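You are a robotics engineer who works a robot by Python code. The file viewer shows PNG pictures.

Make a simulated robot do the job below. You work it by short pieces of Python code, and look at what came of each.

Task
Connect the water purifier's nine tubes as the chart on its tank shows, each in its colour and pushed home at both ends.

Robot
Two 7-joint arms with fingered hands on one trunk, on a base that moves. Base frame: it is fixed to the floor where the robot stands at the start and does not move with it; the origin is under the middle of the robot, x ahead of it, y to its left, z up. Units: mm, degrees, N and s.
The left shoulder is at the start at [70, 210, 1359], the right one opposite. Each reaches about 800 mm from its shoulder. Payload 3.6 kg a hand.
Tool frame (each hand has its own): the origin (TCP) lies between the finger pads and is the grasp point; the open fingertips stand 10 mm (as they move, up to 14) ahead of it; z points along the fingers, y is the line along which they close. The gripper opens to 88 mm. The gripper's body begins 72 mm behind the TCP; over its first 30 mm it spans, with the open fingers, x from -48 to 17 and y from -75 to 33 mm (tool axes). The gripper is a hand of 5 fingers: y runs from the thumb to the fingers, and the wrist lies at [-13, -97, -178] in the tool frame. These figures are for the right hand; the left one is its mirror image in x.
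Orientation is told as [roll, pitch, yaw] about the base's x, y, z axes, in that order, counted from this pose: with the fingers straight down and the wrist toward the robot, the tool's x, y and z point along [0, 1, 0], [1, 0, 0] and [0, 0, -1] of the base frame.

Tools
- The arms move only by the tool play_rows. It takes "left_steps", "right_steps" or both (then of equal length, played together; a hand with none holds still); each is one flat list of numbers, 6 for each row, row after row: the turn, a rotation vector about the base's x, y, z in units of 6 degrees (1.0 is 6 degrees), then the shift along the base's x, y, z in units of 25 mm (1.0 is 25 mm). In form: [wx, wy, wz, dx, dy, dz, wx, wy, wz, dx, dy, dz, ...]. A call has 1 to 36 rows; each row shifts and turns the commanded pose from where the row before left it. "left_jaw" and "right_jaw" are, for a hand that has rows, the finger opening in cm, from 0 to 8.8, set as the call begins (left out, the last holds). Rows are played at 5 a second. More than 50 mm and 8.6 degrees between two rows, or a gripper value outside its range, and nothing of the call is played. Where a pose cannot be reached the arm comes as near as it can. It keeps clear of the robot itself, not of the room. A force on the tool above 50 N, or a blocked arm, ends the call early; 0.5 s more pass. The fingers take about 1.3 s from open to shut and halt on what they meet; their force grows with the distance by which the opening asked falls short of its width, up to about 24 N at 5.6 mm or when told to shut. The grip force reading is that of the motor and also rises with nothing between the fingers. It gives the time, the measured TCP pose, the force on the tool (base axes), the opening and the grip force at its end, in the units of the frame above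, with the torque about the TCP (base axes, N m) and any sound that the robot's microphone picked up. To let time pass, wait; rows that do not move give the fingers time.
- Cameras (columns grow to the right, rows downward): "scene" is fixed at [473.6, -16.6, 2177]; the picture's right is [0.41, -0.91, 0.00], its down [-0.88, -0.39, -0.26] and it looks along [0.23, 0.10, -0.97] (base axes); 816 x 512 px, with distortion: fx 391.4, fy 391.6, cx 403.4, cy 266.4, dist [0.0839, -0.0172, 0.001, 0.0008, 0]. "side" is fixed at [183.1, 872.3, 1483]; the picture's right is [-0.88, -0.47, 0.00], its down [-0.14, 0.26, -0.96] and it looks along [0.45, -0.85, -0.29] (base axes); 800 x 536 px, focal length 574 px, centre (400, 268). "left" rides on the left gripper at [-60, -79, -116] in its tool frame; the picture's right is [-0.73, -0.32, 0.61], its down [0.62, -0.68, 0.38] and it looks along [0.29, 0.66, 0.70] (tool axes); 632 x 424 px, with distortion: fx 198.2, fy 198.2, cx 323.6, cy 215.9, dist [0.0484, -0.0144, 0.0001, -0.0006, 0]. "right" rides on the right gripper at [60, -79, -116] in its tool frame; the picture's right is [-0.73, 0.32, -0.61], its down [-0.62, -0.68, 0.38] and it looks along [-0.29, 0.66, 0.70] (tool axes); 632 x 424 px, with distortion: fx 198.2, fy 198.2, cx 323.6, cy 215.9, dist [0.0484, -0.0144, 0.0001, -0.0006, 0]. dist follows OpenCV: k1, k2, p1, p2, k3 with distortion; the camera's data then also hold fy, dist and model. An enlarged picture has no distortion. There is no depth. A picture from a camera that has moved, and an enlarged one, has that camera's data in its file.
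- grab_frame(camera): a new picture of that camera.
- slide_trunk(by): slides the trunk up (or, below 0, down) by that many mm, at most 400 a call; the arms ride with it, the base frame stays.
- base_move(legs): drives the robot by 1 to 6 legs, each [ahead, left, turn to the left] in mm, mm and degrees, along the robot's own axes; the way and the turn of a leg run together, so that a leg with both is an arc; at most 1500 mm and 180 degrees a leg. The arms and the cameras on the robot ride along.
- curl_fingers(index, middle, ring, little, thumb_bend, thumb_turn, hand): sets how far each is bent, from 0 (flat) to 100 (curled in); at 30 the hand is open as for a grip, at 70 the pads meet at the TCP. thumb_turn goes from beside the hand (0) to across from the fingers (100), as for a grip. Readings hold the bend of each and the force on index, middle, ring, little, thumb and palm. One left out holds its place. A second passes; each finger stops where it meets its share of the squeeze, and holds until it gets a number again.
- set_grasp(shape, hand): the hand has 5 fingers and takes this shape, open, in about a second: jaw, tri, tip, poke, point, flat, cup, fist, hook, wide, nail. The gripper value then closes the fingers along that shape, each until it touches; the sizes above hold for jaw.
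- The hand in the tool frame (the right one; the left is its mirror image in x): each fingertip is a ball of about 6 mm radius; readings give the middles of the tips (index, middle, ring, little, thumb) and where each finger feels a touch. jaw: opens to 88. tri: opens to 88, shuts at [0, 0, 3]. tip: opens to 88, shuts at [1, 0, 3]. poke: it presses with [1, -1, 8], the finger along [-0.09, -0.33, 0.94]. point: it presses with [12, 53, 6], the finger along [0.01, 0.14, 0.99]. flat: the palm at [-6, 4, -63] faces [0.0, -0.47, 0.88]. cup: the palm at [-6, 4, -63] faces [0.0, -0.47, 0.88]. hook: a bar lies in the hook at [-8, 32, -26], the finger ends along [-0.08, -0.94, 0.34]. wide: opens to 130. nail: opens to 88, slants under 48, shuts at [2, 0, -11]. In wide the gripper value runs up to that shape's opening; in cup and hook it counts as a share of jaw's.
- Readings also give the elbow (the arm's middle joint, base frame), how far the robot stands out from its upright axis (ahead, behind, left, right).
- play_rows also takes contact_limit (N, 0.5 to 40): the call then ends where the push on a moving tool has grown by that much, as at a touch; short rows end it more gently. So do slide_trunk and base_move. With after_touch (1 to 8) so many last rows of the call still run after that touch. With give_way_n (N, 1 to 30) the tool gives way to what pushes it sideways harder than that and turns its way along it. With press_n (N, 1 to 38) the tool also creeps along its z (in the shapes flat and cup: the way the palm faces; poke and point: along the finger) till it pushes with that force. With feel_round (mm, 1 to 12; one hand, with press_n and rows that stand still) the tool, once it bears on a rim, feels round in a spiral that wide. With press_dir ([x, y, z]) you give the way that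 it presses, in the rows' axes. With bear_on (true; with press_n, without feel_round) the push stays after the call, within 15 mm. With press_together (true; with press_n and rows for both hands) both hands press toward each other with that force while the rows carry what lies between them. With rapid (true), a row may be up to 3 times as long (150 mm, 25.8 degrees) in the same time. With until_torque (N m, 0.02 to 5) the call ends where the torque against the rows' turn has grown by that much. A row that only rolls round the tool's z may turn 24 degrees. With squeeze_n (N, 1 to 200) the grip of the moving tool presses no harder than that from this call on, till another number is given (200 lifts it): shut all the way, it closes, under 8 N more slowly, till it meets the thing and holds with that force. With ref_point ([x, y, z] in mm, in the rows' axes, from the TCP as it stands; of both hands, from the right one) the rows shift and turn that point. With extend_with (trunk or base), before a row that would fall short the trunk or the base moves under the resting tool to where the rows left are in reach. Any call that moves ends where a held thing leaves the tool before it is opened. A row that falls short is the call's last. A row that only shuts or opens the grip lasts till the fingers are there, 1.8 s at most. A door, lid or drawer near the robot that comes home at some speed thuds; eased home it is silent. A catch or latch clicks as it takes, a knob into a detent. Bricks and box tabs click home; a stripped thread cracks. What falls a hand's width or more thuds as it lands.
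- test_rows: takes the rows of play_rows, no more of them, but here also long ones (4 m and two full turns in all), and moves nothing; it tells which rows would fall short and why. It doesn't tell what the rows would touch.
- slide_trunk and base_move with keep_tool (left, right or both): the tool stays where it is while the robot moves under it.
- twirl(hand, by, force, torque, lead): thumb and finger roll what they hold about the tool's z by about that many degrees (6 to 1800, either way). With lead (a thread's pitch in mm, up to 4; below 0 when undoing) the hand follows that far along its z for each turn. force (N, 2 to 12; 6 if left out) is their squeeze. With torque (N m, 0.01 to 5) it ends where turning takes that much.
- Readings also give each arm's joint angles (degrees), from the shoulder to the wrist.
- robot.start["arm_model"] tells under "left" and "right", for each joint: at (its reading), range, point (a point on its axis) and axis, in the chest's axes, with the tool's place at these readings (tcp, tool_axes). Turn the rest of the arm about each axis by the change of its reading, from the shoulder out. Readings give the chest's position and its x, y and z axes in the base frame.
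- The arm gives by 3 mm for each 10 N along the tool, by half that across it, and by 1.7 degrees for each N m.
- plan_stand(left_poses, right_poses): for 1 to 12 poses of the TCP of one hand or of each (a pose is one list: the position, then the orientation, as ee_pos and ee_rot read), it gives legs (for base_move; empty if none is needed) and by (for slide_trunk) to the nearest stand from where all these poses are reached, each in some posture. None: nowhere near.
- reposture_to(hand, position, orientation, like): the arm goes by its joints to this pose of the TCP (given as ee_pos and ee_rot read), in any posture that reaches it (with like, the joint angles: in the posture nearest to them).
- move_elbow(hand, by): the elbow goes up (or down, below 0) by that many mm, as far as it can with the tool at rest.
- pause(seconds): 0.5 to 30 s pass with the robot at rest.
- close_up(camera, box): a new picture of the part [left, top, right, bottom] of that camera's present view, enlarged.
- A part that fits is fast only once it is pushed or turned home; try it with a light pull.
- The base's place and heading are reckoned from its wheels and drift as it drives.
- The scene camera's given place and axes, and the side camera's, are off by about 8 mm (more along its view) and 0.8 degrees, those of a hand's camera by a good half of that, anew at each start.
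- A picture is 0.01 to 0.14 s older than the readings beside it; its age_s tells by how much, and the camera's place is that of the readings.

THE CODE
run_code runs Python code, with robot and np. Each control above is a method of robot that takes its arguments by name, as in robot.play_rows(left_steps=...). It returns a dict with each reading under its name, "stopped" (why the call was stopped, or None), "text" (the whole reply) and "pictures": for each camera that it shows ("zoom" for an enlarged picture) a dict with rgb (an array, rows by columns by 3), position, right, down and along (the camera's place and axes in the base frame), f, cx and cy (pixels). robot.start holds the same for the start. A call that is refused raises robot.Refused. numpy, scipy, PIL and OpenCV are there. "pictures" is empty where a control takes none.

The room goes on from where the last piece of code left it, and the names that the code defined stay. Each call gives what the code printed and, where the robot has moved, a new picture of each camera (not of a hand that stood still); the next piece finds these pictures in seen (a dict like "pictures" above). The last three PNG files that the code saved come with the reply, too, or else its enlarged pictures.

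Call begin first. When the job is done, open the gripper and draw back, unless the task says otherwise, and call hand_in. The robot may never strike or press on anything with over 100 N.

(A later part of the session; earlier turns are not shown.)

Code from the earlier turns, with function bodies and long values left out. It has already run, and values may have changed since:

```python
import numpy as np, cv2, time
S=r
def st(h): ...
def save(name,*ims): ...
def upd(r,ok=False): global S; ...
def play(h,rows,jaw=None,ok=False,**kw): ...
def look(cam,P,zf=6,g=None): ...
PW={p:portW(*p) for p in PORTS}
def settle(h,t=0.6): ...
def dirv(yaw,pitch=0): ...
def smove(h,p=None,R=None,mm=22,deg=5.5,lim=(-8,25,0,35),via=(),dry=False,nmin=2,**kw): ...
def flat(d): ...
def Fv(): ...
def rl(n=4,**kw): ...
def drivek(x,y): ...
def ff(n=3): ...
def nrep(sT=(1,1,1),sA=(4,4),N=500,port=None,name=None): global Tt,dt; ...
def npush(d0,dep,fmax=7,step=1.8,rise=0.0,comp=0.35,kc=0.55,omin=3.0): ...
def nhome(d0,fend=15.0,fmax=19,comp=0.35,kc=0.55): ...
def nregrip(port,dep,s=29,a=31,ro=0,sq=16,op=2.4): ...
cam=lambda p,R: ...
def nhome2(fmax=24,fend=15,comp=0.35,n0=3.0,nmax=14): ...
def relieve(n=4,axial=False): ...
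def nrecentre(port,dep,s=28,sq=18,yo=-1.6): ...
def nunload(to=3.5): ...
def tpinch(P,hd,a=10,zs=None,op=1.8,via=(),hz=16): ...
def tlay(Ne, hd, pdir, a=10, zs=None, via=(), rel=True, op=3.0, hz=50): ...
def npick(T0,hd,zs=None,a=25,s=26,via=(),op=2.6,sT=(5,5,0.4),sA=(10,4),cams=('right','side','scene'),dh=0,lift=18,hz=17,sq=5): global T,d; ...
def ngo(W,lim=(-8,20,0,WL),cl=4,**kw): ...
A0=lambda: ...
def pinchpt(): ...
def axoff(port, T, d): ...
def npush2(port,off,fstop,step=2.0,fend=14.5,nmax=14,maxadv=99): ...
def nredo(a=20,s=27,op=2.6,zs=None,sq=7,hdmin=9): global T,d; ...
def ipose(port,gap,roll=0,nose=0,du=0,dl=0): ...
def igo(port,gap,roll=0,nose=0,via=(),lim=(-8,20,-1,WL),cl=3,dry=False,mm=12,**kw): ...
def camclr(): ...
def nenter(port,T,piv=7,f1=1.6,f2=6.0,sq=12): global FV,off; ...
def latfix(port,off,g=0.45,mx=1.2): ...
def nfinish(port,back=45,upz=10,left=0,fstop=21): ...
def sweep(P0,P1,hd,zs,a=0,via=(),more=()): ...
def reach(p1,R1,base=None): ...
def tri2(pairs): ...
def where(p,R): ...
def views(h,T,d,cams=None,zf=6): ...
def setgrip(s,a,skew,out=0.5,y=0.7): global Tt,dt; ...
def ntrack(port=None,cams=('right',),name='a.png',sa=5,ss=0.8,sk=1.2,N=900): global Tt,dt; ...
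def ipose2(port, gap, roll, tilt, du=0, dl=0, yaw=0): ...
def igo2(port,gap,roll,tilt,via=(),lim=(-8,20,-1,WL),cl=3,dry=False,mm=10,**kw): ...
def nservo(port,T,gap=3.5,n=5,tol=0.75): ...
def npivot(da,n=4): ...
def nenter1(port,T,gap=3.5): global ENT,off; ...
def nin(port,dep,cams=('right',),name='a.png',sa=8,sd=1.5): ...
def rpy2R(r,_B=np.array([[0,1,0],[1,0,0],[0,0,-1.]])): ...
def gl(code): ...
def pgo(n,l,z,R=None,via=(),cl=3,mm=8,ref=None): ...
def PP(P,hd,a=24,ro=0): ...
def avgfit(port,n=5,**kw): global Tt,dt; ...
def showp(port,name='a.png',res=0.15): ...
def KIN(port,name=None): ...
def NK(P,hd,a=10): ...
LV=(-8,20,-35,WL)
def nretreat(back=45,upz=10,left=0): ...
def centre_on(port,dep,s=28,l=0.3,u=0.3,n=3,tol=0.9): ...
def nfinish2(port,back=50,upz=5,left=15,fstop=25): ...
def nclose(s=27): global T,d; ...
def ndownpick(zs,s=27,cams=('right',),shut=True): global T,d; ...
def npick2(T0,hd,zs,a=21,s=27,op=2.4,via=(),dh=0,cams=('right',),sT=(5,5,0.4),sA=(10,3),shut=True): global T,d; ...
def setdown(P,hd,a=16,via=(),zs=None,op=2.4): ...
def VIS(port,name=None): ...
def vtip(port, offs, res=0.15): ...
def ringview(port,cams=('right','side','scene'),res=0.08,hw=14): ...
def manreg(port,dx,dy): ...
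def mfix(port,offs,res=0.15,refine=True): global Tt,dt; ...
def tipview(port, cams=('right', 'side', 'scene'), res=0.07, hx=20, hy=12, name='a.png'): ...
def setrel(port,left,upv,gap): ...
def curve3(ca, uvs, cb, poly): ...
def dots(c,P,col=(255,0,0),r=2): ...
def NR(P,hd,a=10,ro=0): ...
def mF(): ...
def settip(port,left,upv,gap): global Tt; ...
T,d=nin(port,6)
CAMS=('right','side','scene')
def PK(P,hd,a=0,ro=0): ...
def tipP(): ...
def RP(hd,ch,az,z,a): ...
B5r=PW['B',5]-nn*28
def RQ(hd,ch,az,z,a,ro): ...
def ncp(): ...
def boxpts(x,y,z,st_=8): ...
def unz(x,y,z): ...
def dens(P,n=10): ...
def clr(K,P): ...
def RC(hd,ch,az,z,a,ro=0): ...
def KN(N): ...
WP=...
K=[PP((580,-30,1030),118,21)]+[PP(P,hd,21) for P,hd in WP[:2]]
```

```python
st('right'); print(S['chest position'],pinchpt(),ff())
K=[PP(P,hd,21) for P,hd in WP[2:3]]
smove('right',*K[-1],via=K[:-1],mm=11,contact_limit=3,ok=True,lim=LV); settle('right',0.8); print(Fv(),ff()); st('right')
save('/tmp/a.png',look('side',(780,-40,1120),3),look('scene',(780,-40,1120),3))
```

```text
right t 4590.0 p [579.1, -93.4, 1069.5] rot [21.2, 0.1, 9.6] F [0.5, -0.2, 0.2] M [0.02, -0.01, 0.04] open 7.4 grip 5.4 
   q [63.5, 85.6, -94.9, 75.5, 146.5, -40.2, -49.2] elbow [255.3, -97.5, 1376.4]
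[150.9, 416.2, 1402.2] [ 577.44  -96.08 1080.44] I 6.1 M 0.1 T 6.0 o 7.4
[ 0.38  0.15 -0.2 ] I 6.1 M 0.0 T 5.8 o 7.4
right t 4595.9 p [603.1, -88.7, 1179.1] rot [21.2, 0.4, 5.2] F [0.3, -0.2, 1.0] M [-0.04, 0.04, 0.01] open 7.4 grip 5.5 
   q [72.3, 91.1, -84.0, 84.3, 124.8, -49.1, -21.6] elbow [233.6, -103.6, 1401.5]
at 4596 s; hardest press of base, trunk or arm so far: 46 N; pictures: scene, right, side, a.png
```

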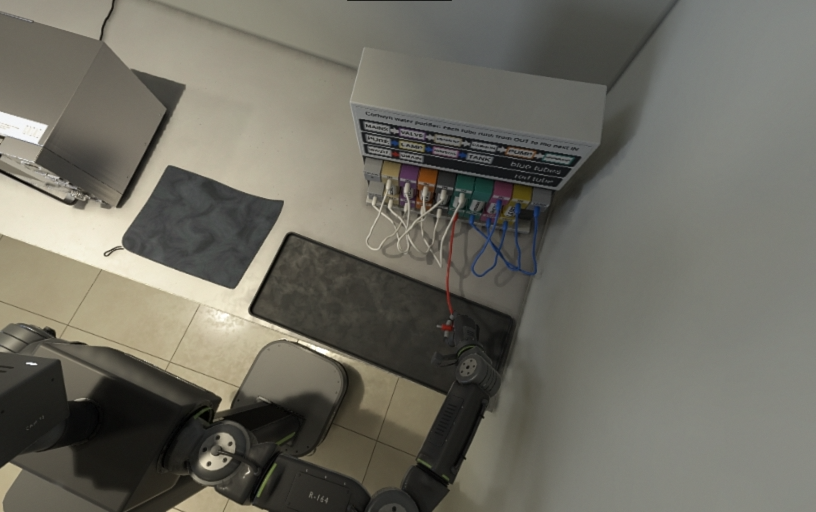

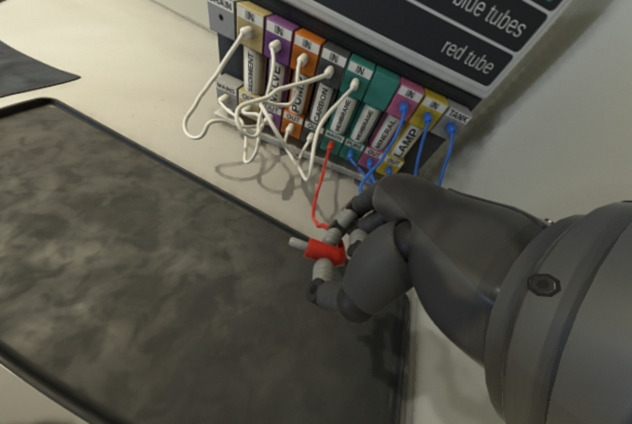

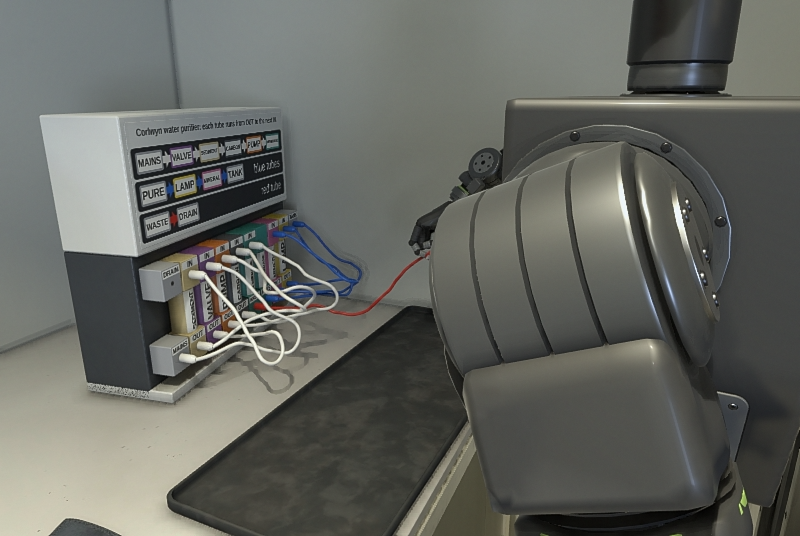

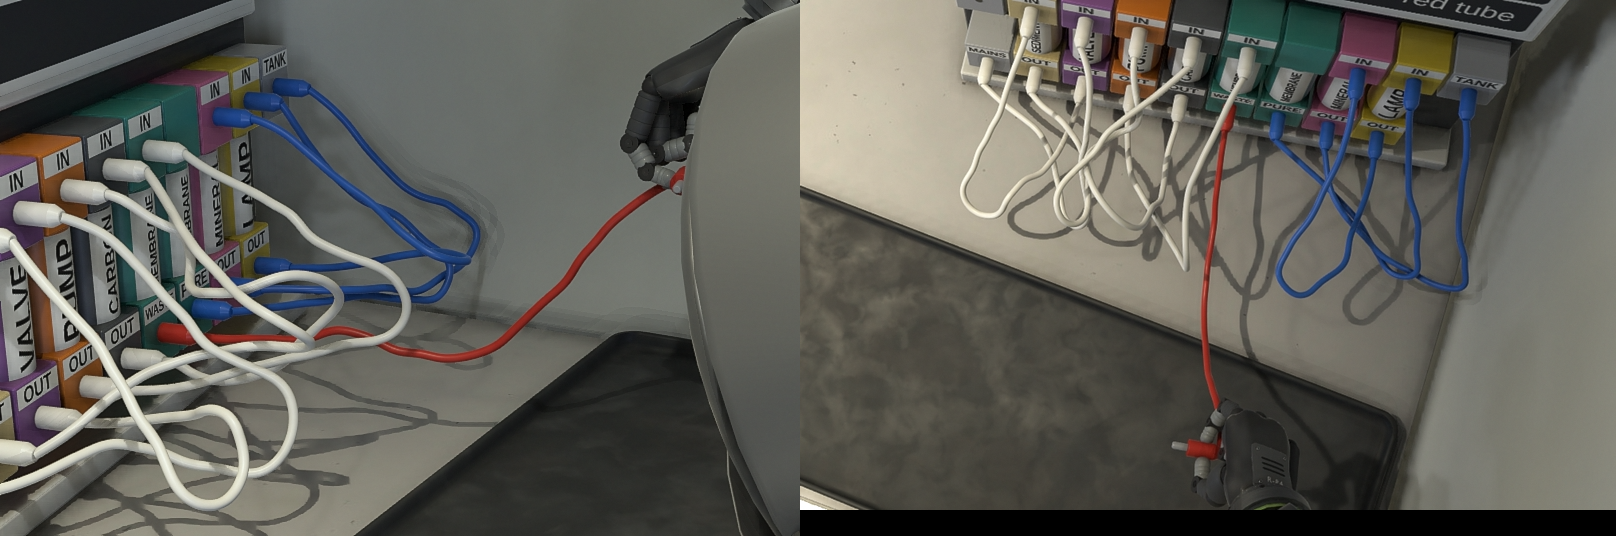

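```python
K=[PP((680,-75,1305),90,21),PP((765,-55,1362),85,21)]
smove('right',*K[-1],via=K[:-1],mm=11,contact_limit=3,ok=True,lim=LV); settle('right',0.8); print(Fv(),ff()); st('right')
save('/tmp/a.png',look('side',(820,-20,1200),2.5),look('scene',(820,-20,1160),3))
```

```text
[ 0.17  0.15 -0.53] I 6.2 M 0.1 T 6.2 o 7.4
right t 4607.7 p [766.5, -53.0, 1351.2] rot [20.8, -0.1, -5.2] F [0.5, 0.6, -0.6] M [-0.03, 0.01, 0.02] open 7.4 grip 5.3 
   q [98.1, 60.0, -79.5, 53.6, 102.3, -69.4, 3.2] elbow [389.4, -46.6, 1433.2]
at 4608 s; hardest press of base, trunk or arm so far: 46 N; pictures: scene, right, side, a.png
```

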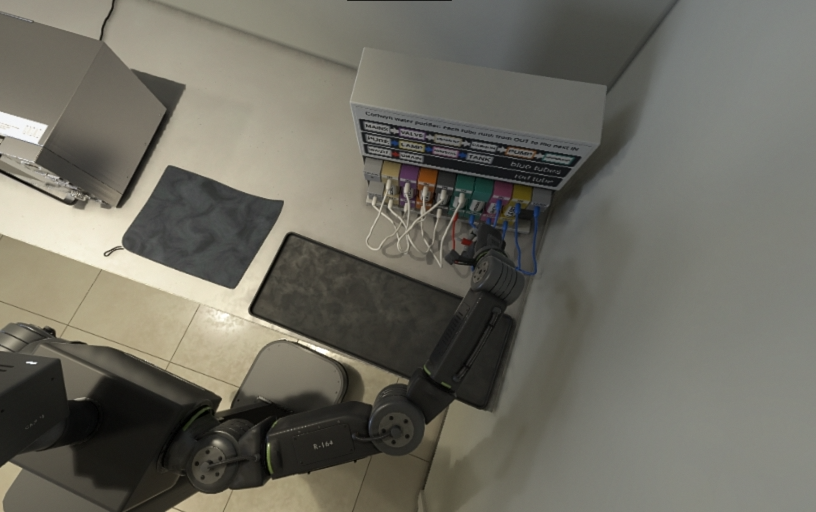

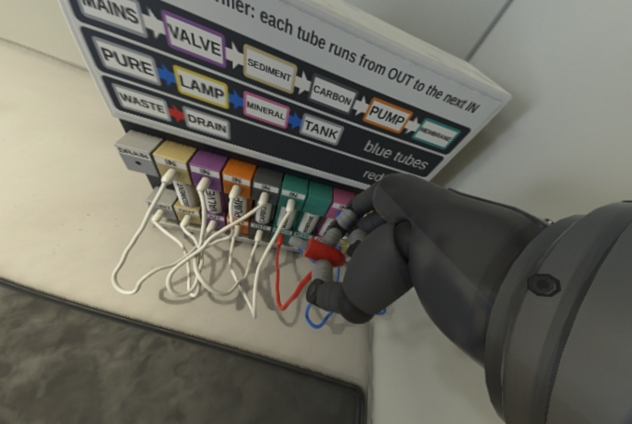

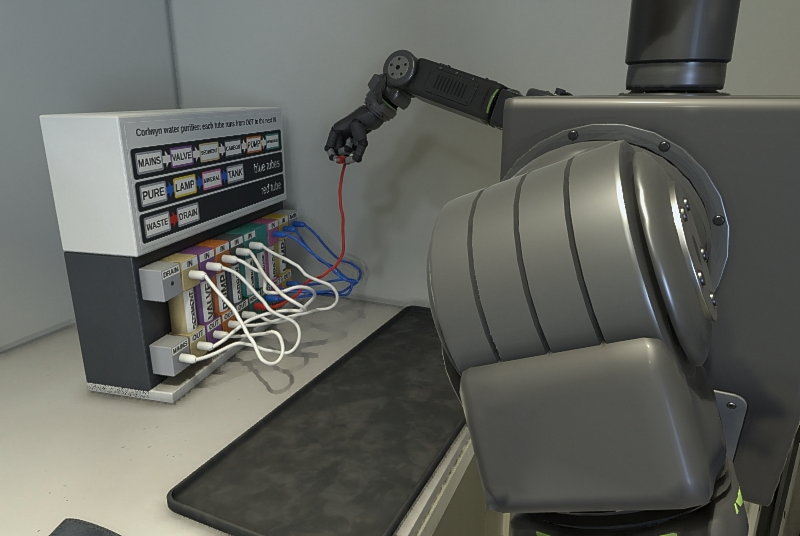

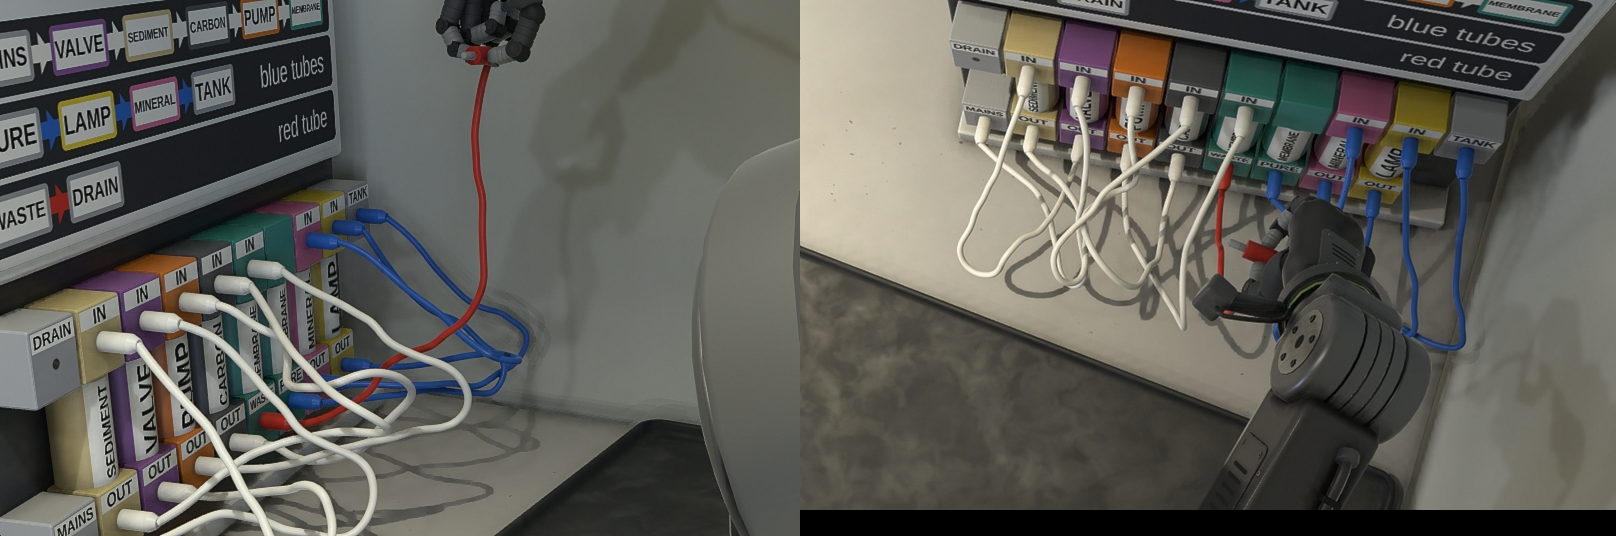

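```python
K=[PP((800,20,1362),82,21),PP((812,110,1335),75,21)]
smove('right',*K[-1],via=K[:-1],mm=10,contact_limit=2.5,ok=True,lim=LV); settle('right',0.8); print(Fv(),ff()); st('right')
save('/tmp/a.png',look('side',(840,60,1200),2.5),look('scene',(840,40,1160),3.5))
```

```text
[ 0.22 -0.45 -0.09] I 6.0 M 0.0 T 6.0 o 6.7
right t 4616.3 p [815.4, 112.9, 1326.2] rot [21.0, 0.0, -14.7] F [-0.8, -0.4, -0.7] M [-0.02, 0.02, 0.03] open 6.7 grip 5.7 
   q [97.7, 51.2, -86.7, 74.8, 82.9, -59.4, 46.4] elbow [425.0, -18.1, 1433.5]
at 4616 s; hardest press of base, trunk or arm so far: 46 N; pictures: scene, right, side, a.png
```

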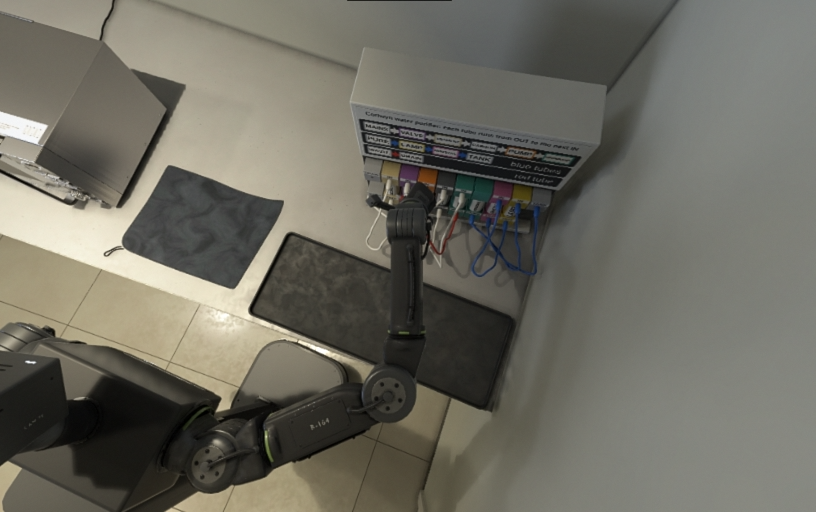

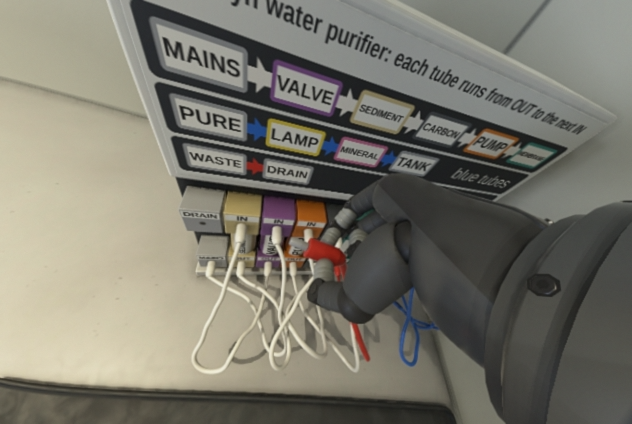

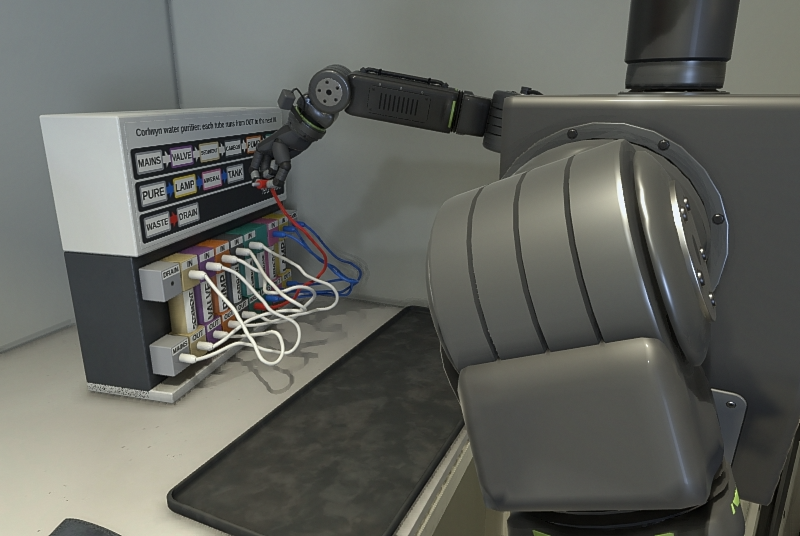

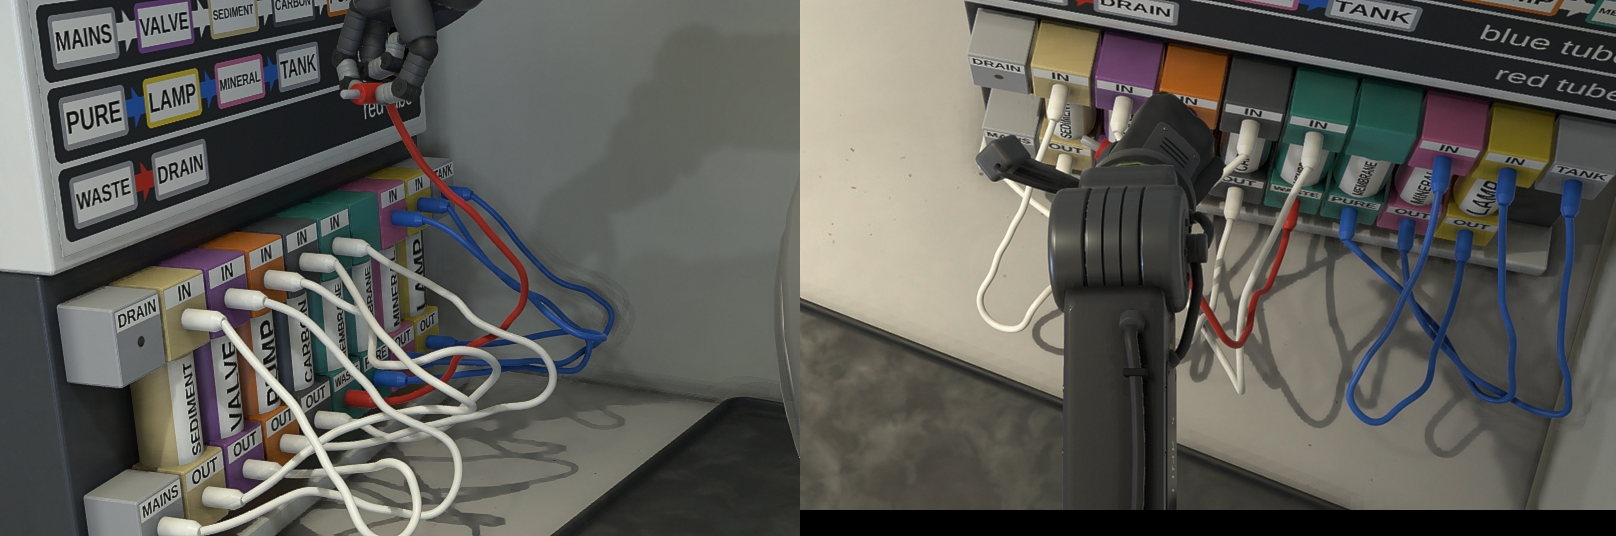

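```python
port=('T',0)
for b in ([153,418],[190,400],[215,380],[150,460],[110,500],[224,480],[224,550],[180,550]):
    print(b,'|',reach(*ipose2(port,35,0,21),b+[0,1395]),'|',reach(*ipose2(port,-14,0,25),b+[0,1395]))
```

```text
[153, 418] | mg 9 q [106, 9, -137, 61, 84, -72, 143] E [525, 179, 1457] | mg 11 q [97, 2, -133, 39, 83, -70, 135] E [532, 218, 1411]
[190, 400] | mg 8 q [110, 10, -138, 74, 84, -73, 153] E [555, 157, 1482] | mg 9 q [104, 4, -138, 58, 84, -70, 147] E [564, 185, 1451]
[215, 380] | mg 8 q [113, 8, -139, 81, 86, -73, 158] E [576, 145, 1496] | mg 8 q [108, 4, -139, 66, 85, -71, 154] E [586, 169, 1468]
[150, 460] | mg 10 q [106, 14, -137, 63, 82, -70, 141] E [517, 194, 1459] | mg 14 q [97, 7, -133, 42, 81, -67, 133] E [528, 231, 1416]
[110, 500] | mg 13 q [99, 13, -134, 44, 83, -67, 127] E [484, 241, 1423] | none
[224, 480] | mg 7 q [113, 26, -137, 90, 73, -74, 155] E [564, 152, 1488] | mg 10 q [108, 21, -135, 77, 72, -71, 152] E [580, 177, 1468]
[224, 550] | mg 9 q [114, 36, -138, 90, 68, -71, 149] E [541, 176, 1482] | mg 12 q [109, 30, -135, 78, 68, -67, 147] E [562, 202, 1464]
[180, 550] | mg 11 q [109, 30, -136, 76, 72, -68, 141] E [517, 202, 1467] | mg 15 q [102, 25, -130, 61, 70, -66, 137] E [536, 230, 1436]
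at 4616 s; hardest press of base, trunk or arm so far: 46 N; pictures: none, as the robot has not moved
```

```python
drivek(165,468)
K=[PP((805,180,1295),55,21),PP((800,222,1245),28,21)]
smove('right',*K[-1],via=K[:-1],mm=10,contact_limit=2.5,ok=True,lim=LV); settle('right',0.8); print(Fv(),ff()); st('right')
save('/tmp/a.png',look('side',(840,160,1200),2.5),dots(look('right',PW[port],4),[PW[port]],(0,255,0)))
```

```text
base [160.8, 471.7, -1.1]
right t 4618.2 p [815.2, 110.1, 1325.5] rot [21.0, 0.0, -14.9] F [-0.9, 0.0, -1.3] M [0.02, 0.0, 0.03] open 6.6 grip 5.6 
   q [98.5, 55.9, -87.6, 72.5, 87.7, -58.8, 38.4] elbow [416.0, 15.7, 1435.3]
[-0.11  0.18 -0.55] I 6.0 M 0.0 T 5.7 o 6.7
right t 4626.1 p [803.0, 221.3, 1234.5] rot [20.8, 0.1, -61.9] F [-0.9, 0.7, -0.7] M [-0.01, 0.02, 0.01] open 6.7 grip 5.7 
   q [104.0, 38.4, -111.7, 90.4, 58.2, -76.7, 126.7] elbow [475.7, 80.9, 1457.6]
at 4626 s; hardest press of base, trunk or arm so far: 46 N; pictures: scene, right, left, side, a.png
```

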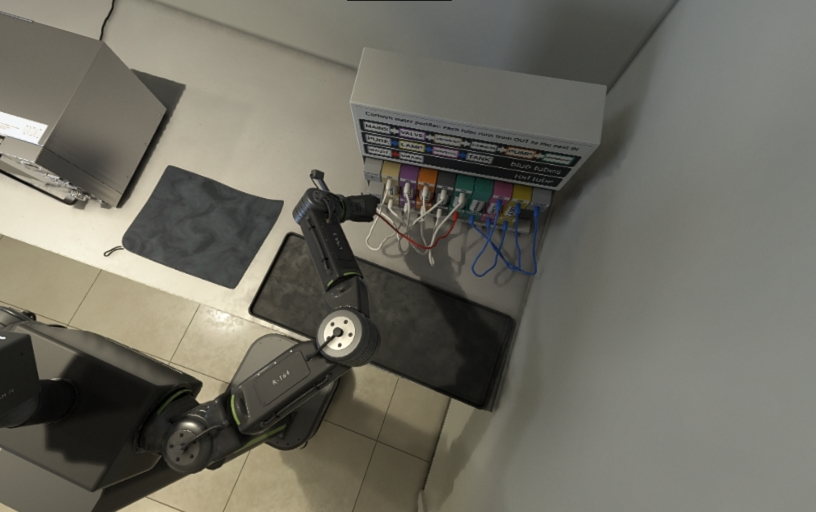

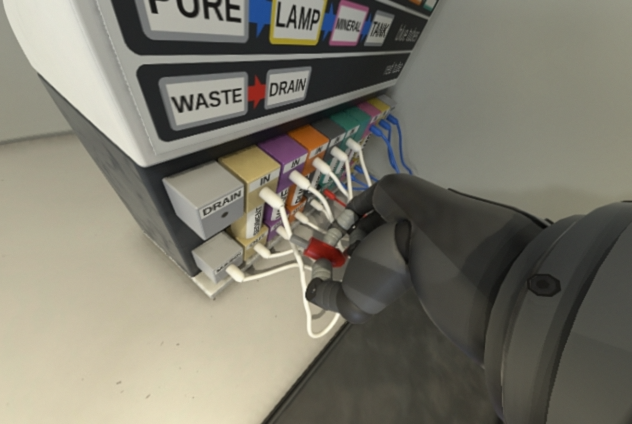

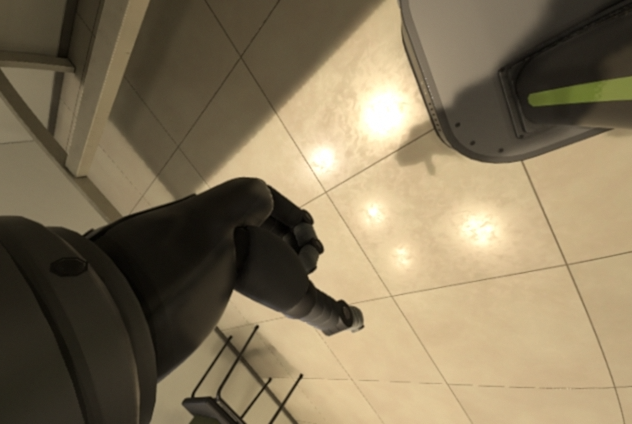

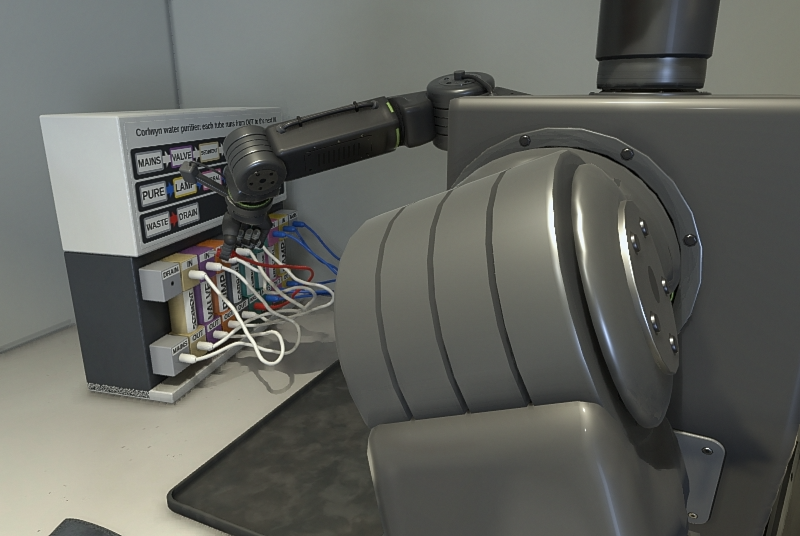

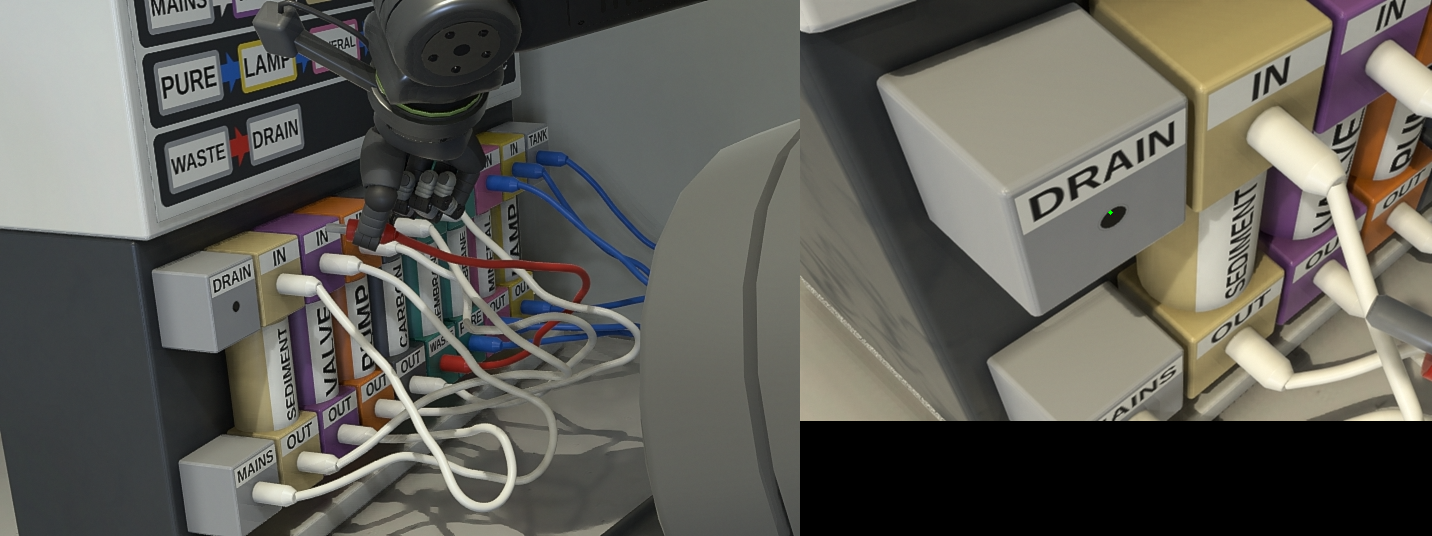

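```python
rl(); nrep((1.5,1.5,1.5),(5,5),1200,name='b.png')
igo2(port,35,0,21,lim=LV); print(Fv(),ff()); rl(); T,d=nrep((1.5,1.5,1.5),(4,4),1200,port=port,name='a.png'); st('right')
```

```text
reloc [('T0', 0.99)] change [-1.01 -0.06 -0.62  0.  ] rms 0.00
  t4626.1 s 27.4 out 0.2 y 0.5 a 13.5 skew -3.9 | I [  3.4   8.3 -10.2] T [  0.9 -12.8 -11. ] I 6.0 M 0.0 T 5.7 o 6.7
   cam clr 23 col -1.66 up 254 | wrist clr 78 col -2.00 up 277 | base clr 68 col -1.14 up 223 | thumb clr 60 col -0.66 up 162
[-0.3  -0.26 -0.05] I 6.0 M 0.0 T 5.8 o 6.4
reloc [('T0', 0.96)] change [ 0.47  1.9  -0.55  0.  ] rms 0.00
  t4630.2 s 27.4 out 2.3 y -0.5 a 13.5 skew -6.7 | I [  3.4   8.3 -10.2] T [  0.9 -12.8 -11. ] I 6.0 M 0.0 T 5.8 o 6.4
     gap 35.8 left 0.57 up -0.49 nose left 3.2 up 7.7
right t 4630.2 p [840.1, 231.6, 1176.3] rot [21.3, -0.2, -82.0] F [-0.8, 0.3, 0.2] M [0.05, 0.01, 0.04] open 6.4 grip 5.1 
   q [99.9, 20.3, -122.5, 67.6, 67.8, -77.2, 142.2] elbow [520.1, 164.6, 1436.9]
at 4630 s; hardest press of base, trunk or arm so far: 46 N; pictures: scene, right, side, b.png, a.png
```

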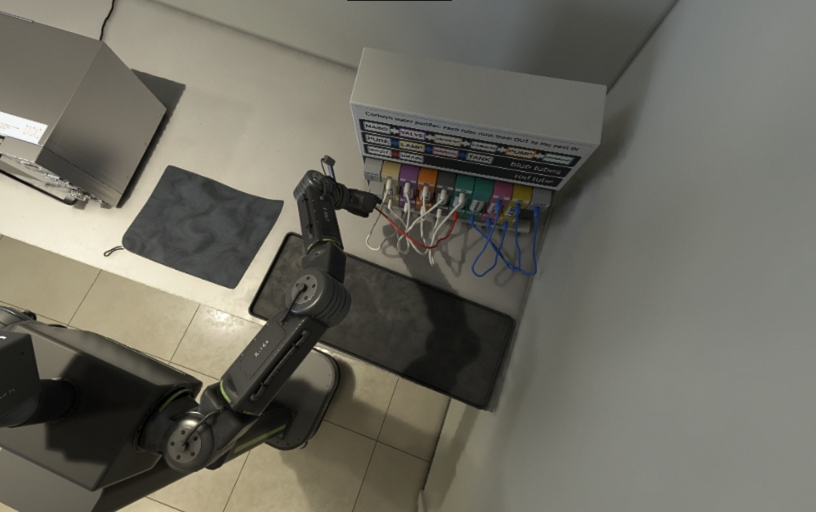

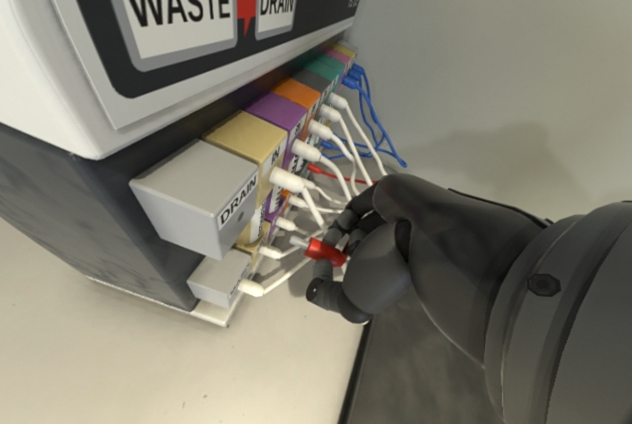

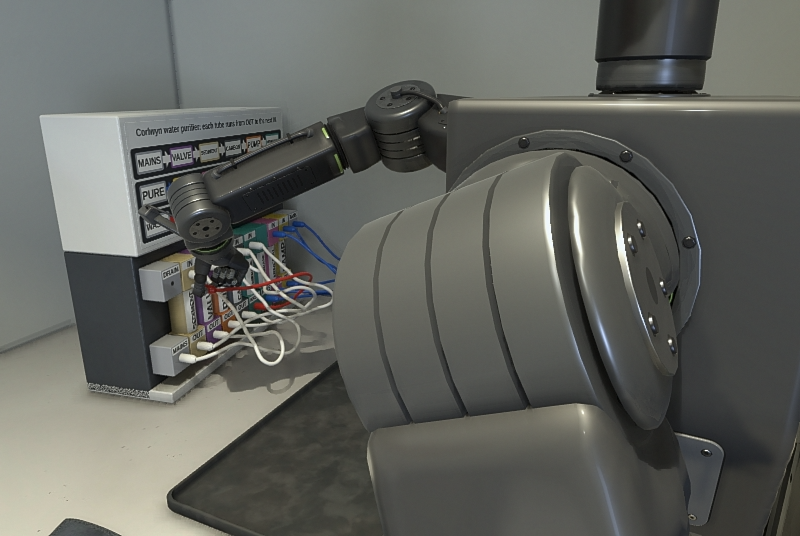

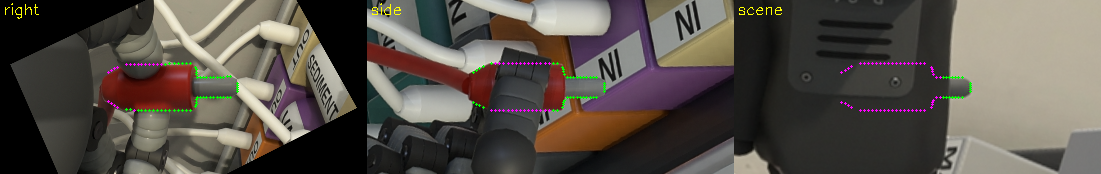

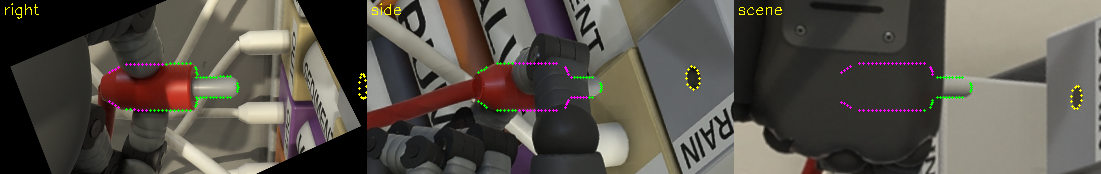

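```python
setgrip(27.2,14,-4.5,0.8,0.3)
igo2(port,11,0,21,lim=LV); print(Fv(),ff()); rl(); T,d=avgfit(port,n=3); showp(port,name='a.png',res=0.15); tipview(port,cams=CAMS,name='b.png')
```

```text
cam clr -2 col -1.65 up 255 | wrist clr 53 col -2.01 up 278 | base clr 43 col -1.14 up 224 | thumb clr 35 col -0.66 up 163
[ 0.02 -0.23 -0.05] I 6.0 M 0.1 T 5.7 o 6.4
reloc [('T0', 0.93)] change [ 0.11 -0.95  0.57  0.  ] rms 0.00
  spread [0.02 0.01 0.04] Tt [27.86 -4.88 -3.76] a 12.8 skew -6.8 | gap 10.4 left 2.70 up -0.94 nose left 2.3 up 8.1
  right: 1 mm left -> (0.4, -12.4) px, 1 mm up -> (0.6, 8.3) px, 1 mm in -> (14.2, 0.0) px
  side: 1 mm left -> (7.7, -5.2) px, 1 mm up -> (3.0, 13.4) px, 1 mm in -> (11.5, 0.0) px
  scene: 1 mm left -> (-1.2, -14.0) px, 1 mm up -> (6.0, -2.6) px, 1 mm in -> (12.8, 0.0) px
at 4633 s; hardest press of base, trunk or arm so far: 46 N; pictures: scene, right, side, a.png, b.png
```

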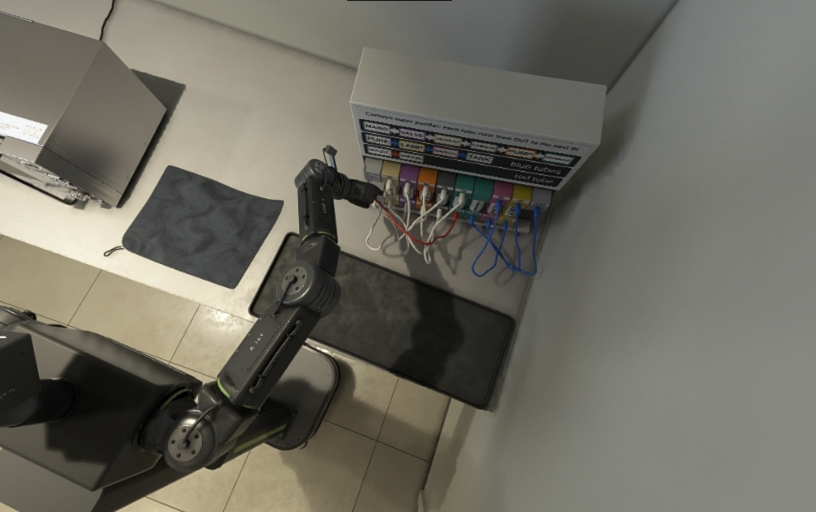

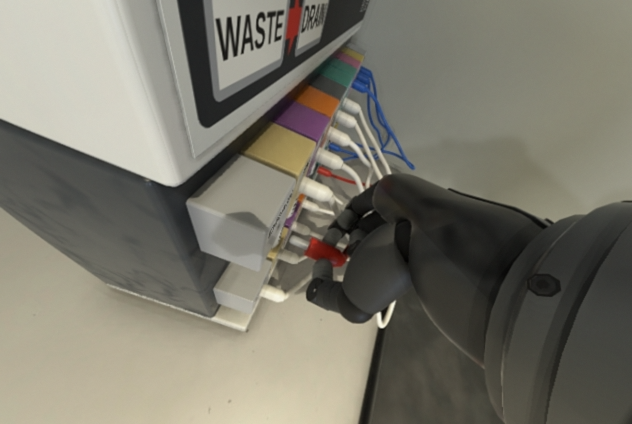

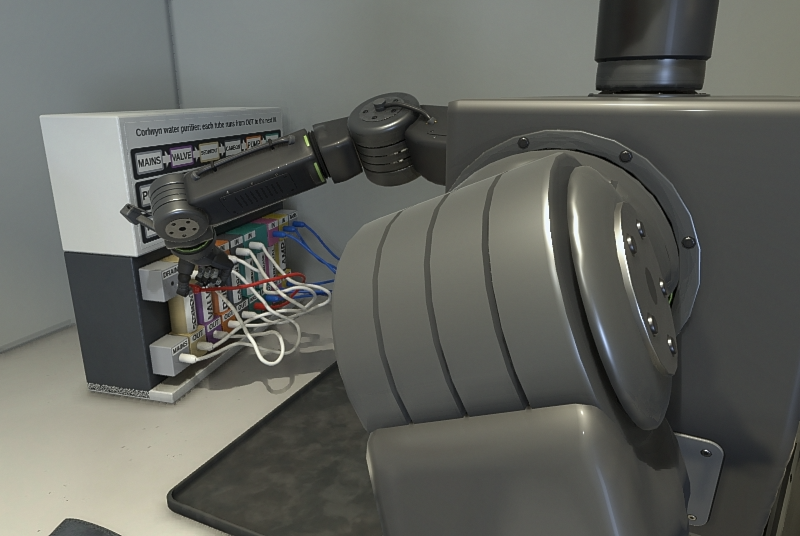

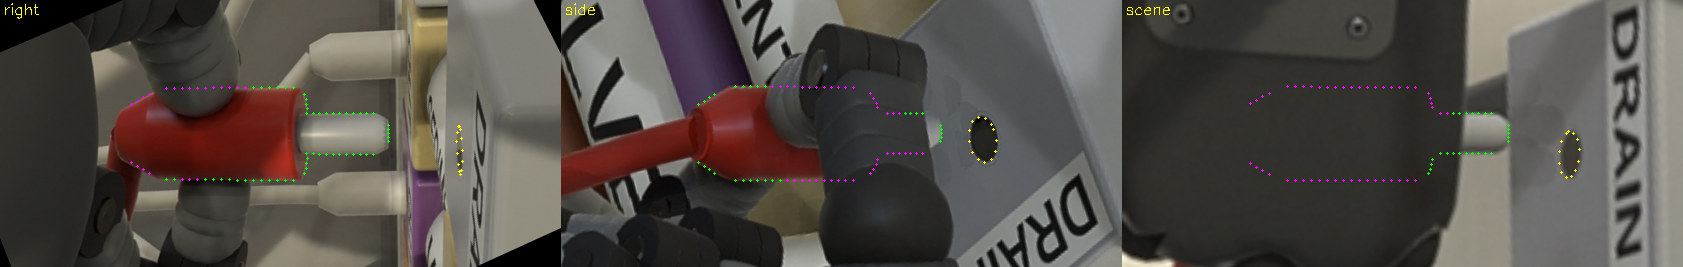

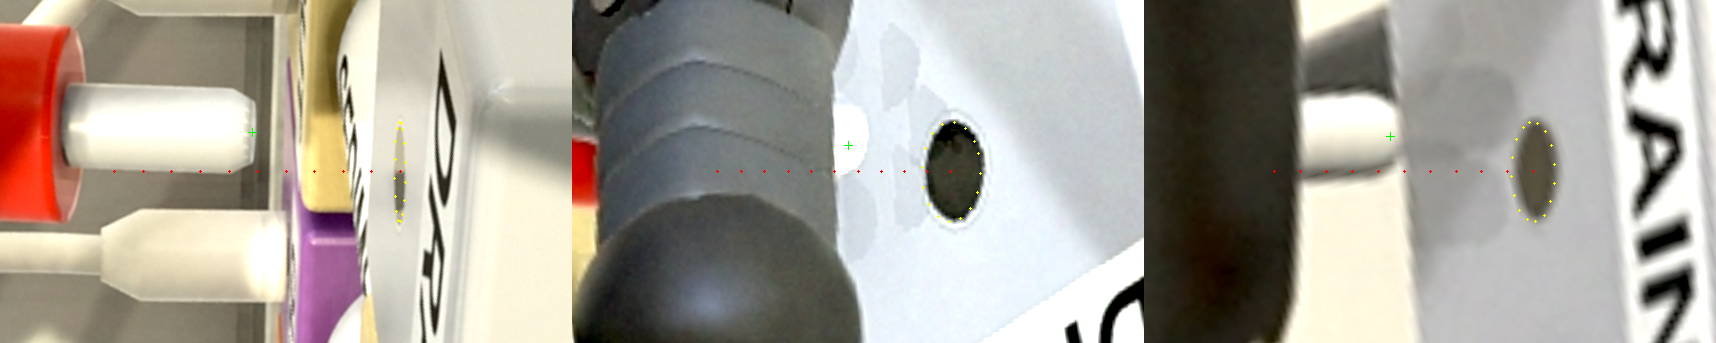

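```python
settip(port,2.8,-1.3,10.4); TRACK=KIN
T,d=KIN(port); T,d=nservo(port,T,3.4); tipview(port,cams=CAMS,name='b.png')
```

```text
kin gap 10.4 left 2.80 up -1.30 I 6.0 M 0.1 T 5.7 o 6.4
  kin gap 5.2 left 2.56 up -2.20 I 6.1 M 0.1 T 5.8 o 6.3
  kin gap 3.1 left 0.49 up -0.80 I 6.1 M 0.0 T 5.9 o 6.3
  kin gap 3.8 left -1.11 up 0.60 I 6.2 M 0.0 T 5.9 o 6.3
  kin gap 3.3 left 1.14 up 0.90 I 6.2 M 0.0 T 6.1 o 6.3
  kin gap 2.7 left 0.51 up 0.30 I 6.2 M 0.0 T 6.0 o 6.3
  right: 1 mm left -> (-0.1, -12.6) px, 1 mm up -> (-0.2, 8.1) px, 1 mm in -> (14.3, 0.0) px
  side: 1 mm left -> (7.7, -5.2) px, 1 mm up -> (3.0, 13.4) px, 1 mm in -> (11.5, 0.0) px
  scene: 1 mm left -> (-1.2, -14.0) px, 1 mm up -> (6.0, -2.6) px, 1 mm in -> (12.8, 0.0) px
at 4639 s; hardest press of base, trunk or arm so far: 46 N; pictures: scene, right, side, b.png
```

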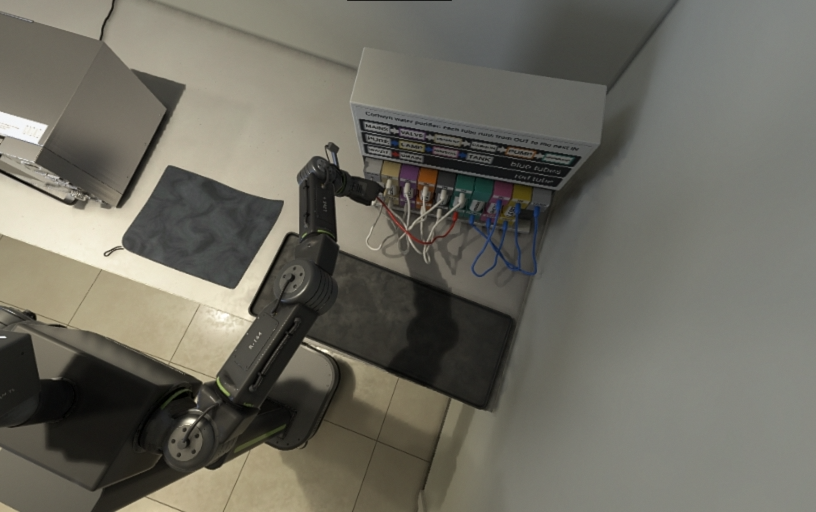

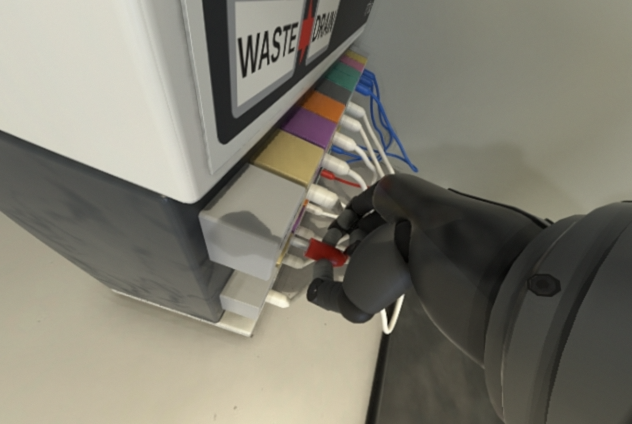

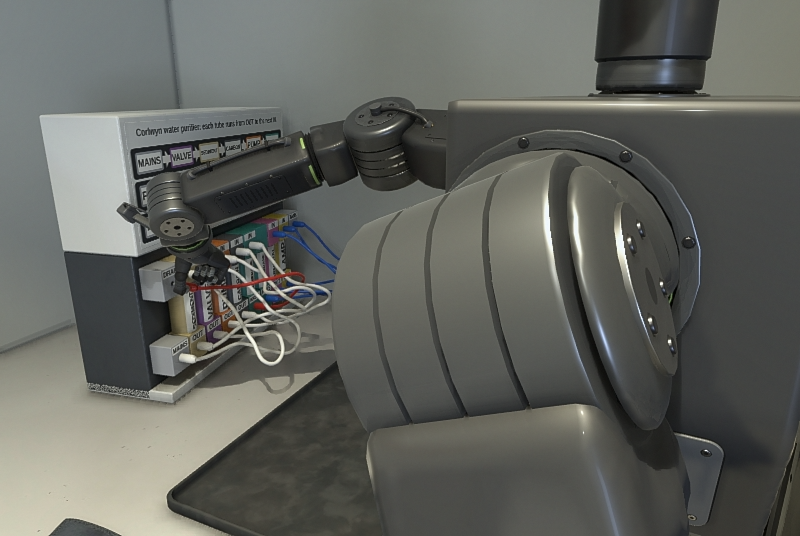

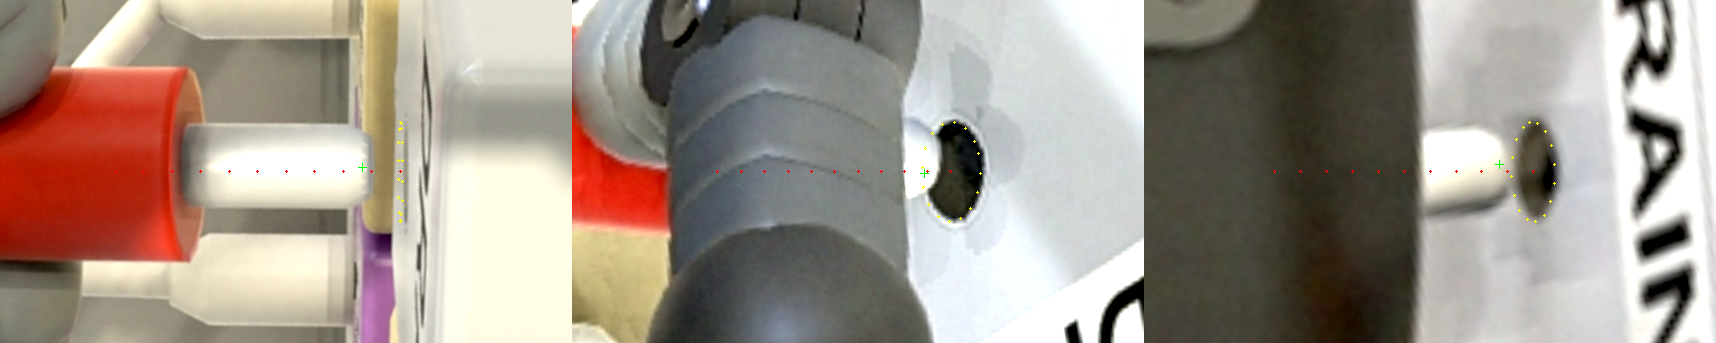

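```python
settip(port,0.45,-0.5,2.8); T,d=KIN(port)
nenter1(port,T,3.2); T,d=nin(port,4,name='a.png'); print(ff())
```

```text
kin gap 2.8 left 0.45 up -0.50 I 6.2 M 0.0 T 6.0 o 6.3
  kin gap 2.8 left 0.45 up -0.50 I 6.2 M 0.0 T 6.0 o 6.3
  off [0.86 2.06] cur [-0.23 -1.69] cam 18.2
  dep -0.2 (l-2.2 u-4.5) [-0.39 -0.25 -0.23] I 6.3 M 0.0 T 5.9 o 6.3 cam 15.6
  dep 0.8 (l-2.8 u-5.1) [-0.05 -0.44  0.04] I 6.3 M 0.0 T 6.1 o 6.3 cam 14.6
  dep 1.8 (l0.5 u-3.8) [-1.06 -0.33 -0.21] I 6.5 M 0.0 T 5.9 o 6.3 cam 13.6
  dep 1.9 (l-0.8 u-2.3) [-2.34 -0.59 -0.54] I 9.5 M 0.0 T 8.5 o 6.9 cam 13.1
  dep 4.4 (l0.1 u-1.4) [-3.21 -1.81 -0.5 ] I 11.7 M 0.1 T 12.7 o 6.1 cam 11.4
  dep 4.4 (l-0.9 u0.8) [-1.98  0.88 -0.1 ] I 10.8 M 0.1 T 12.0 o 6.2 cam 11.2
  dep 5.7 (l-1.4 u-0.1) [-3.17 -0.04 -0.69] I 11.8 M 0.0 T 12.4 o 6.6 cam 11.1
  depth 3.1 nose left 2.5 up -0.7 | pinch n -20.6 l 0.2 u 1.7 | off [2.63 0.29] [-4.04 -0.36 -0.61]
I 11.9 M 0.0 T 11.6 o 6.7
at 4647 s; hardest press of base, trunk or arm so far: 46 N; pictures: scene, right, side, a.png
```

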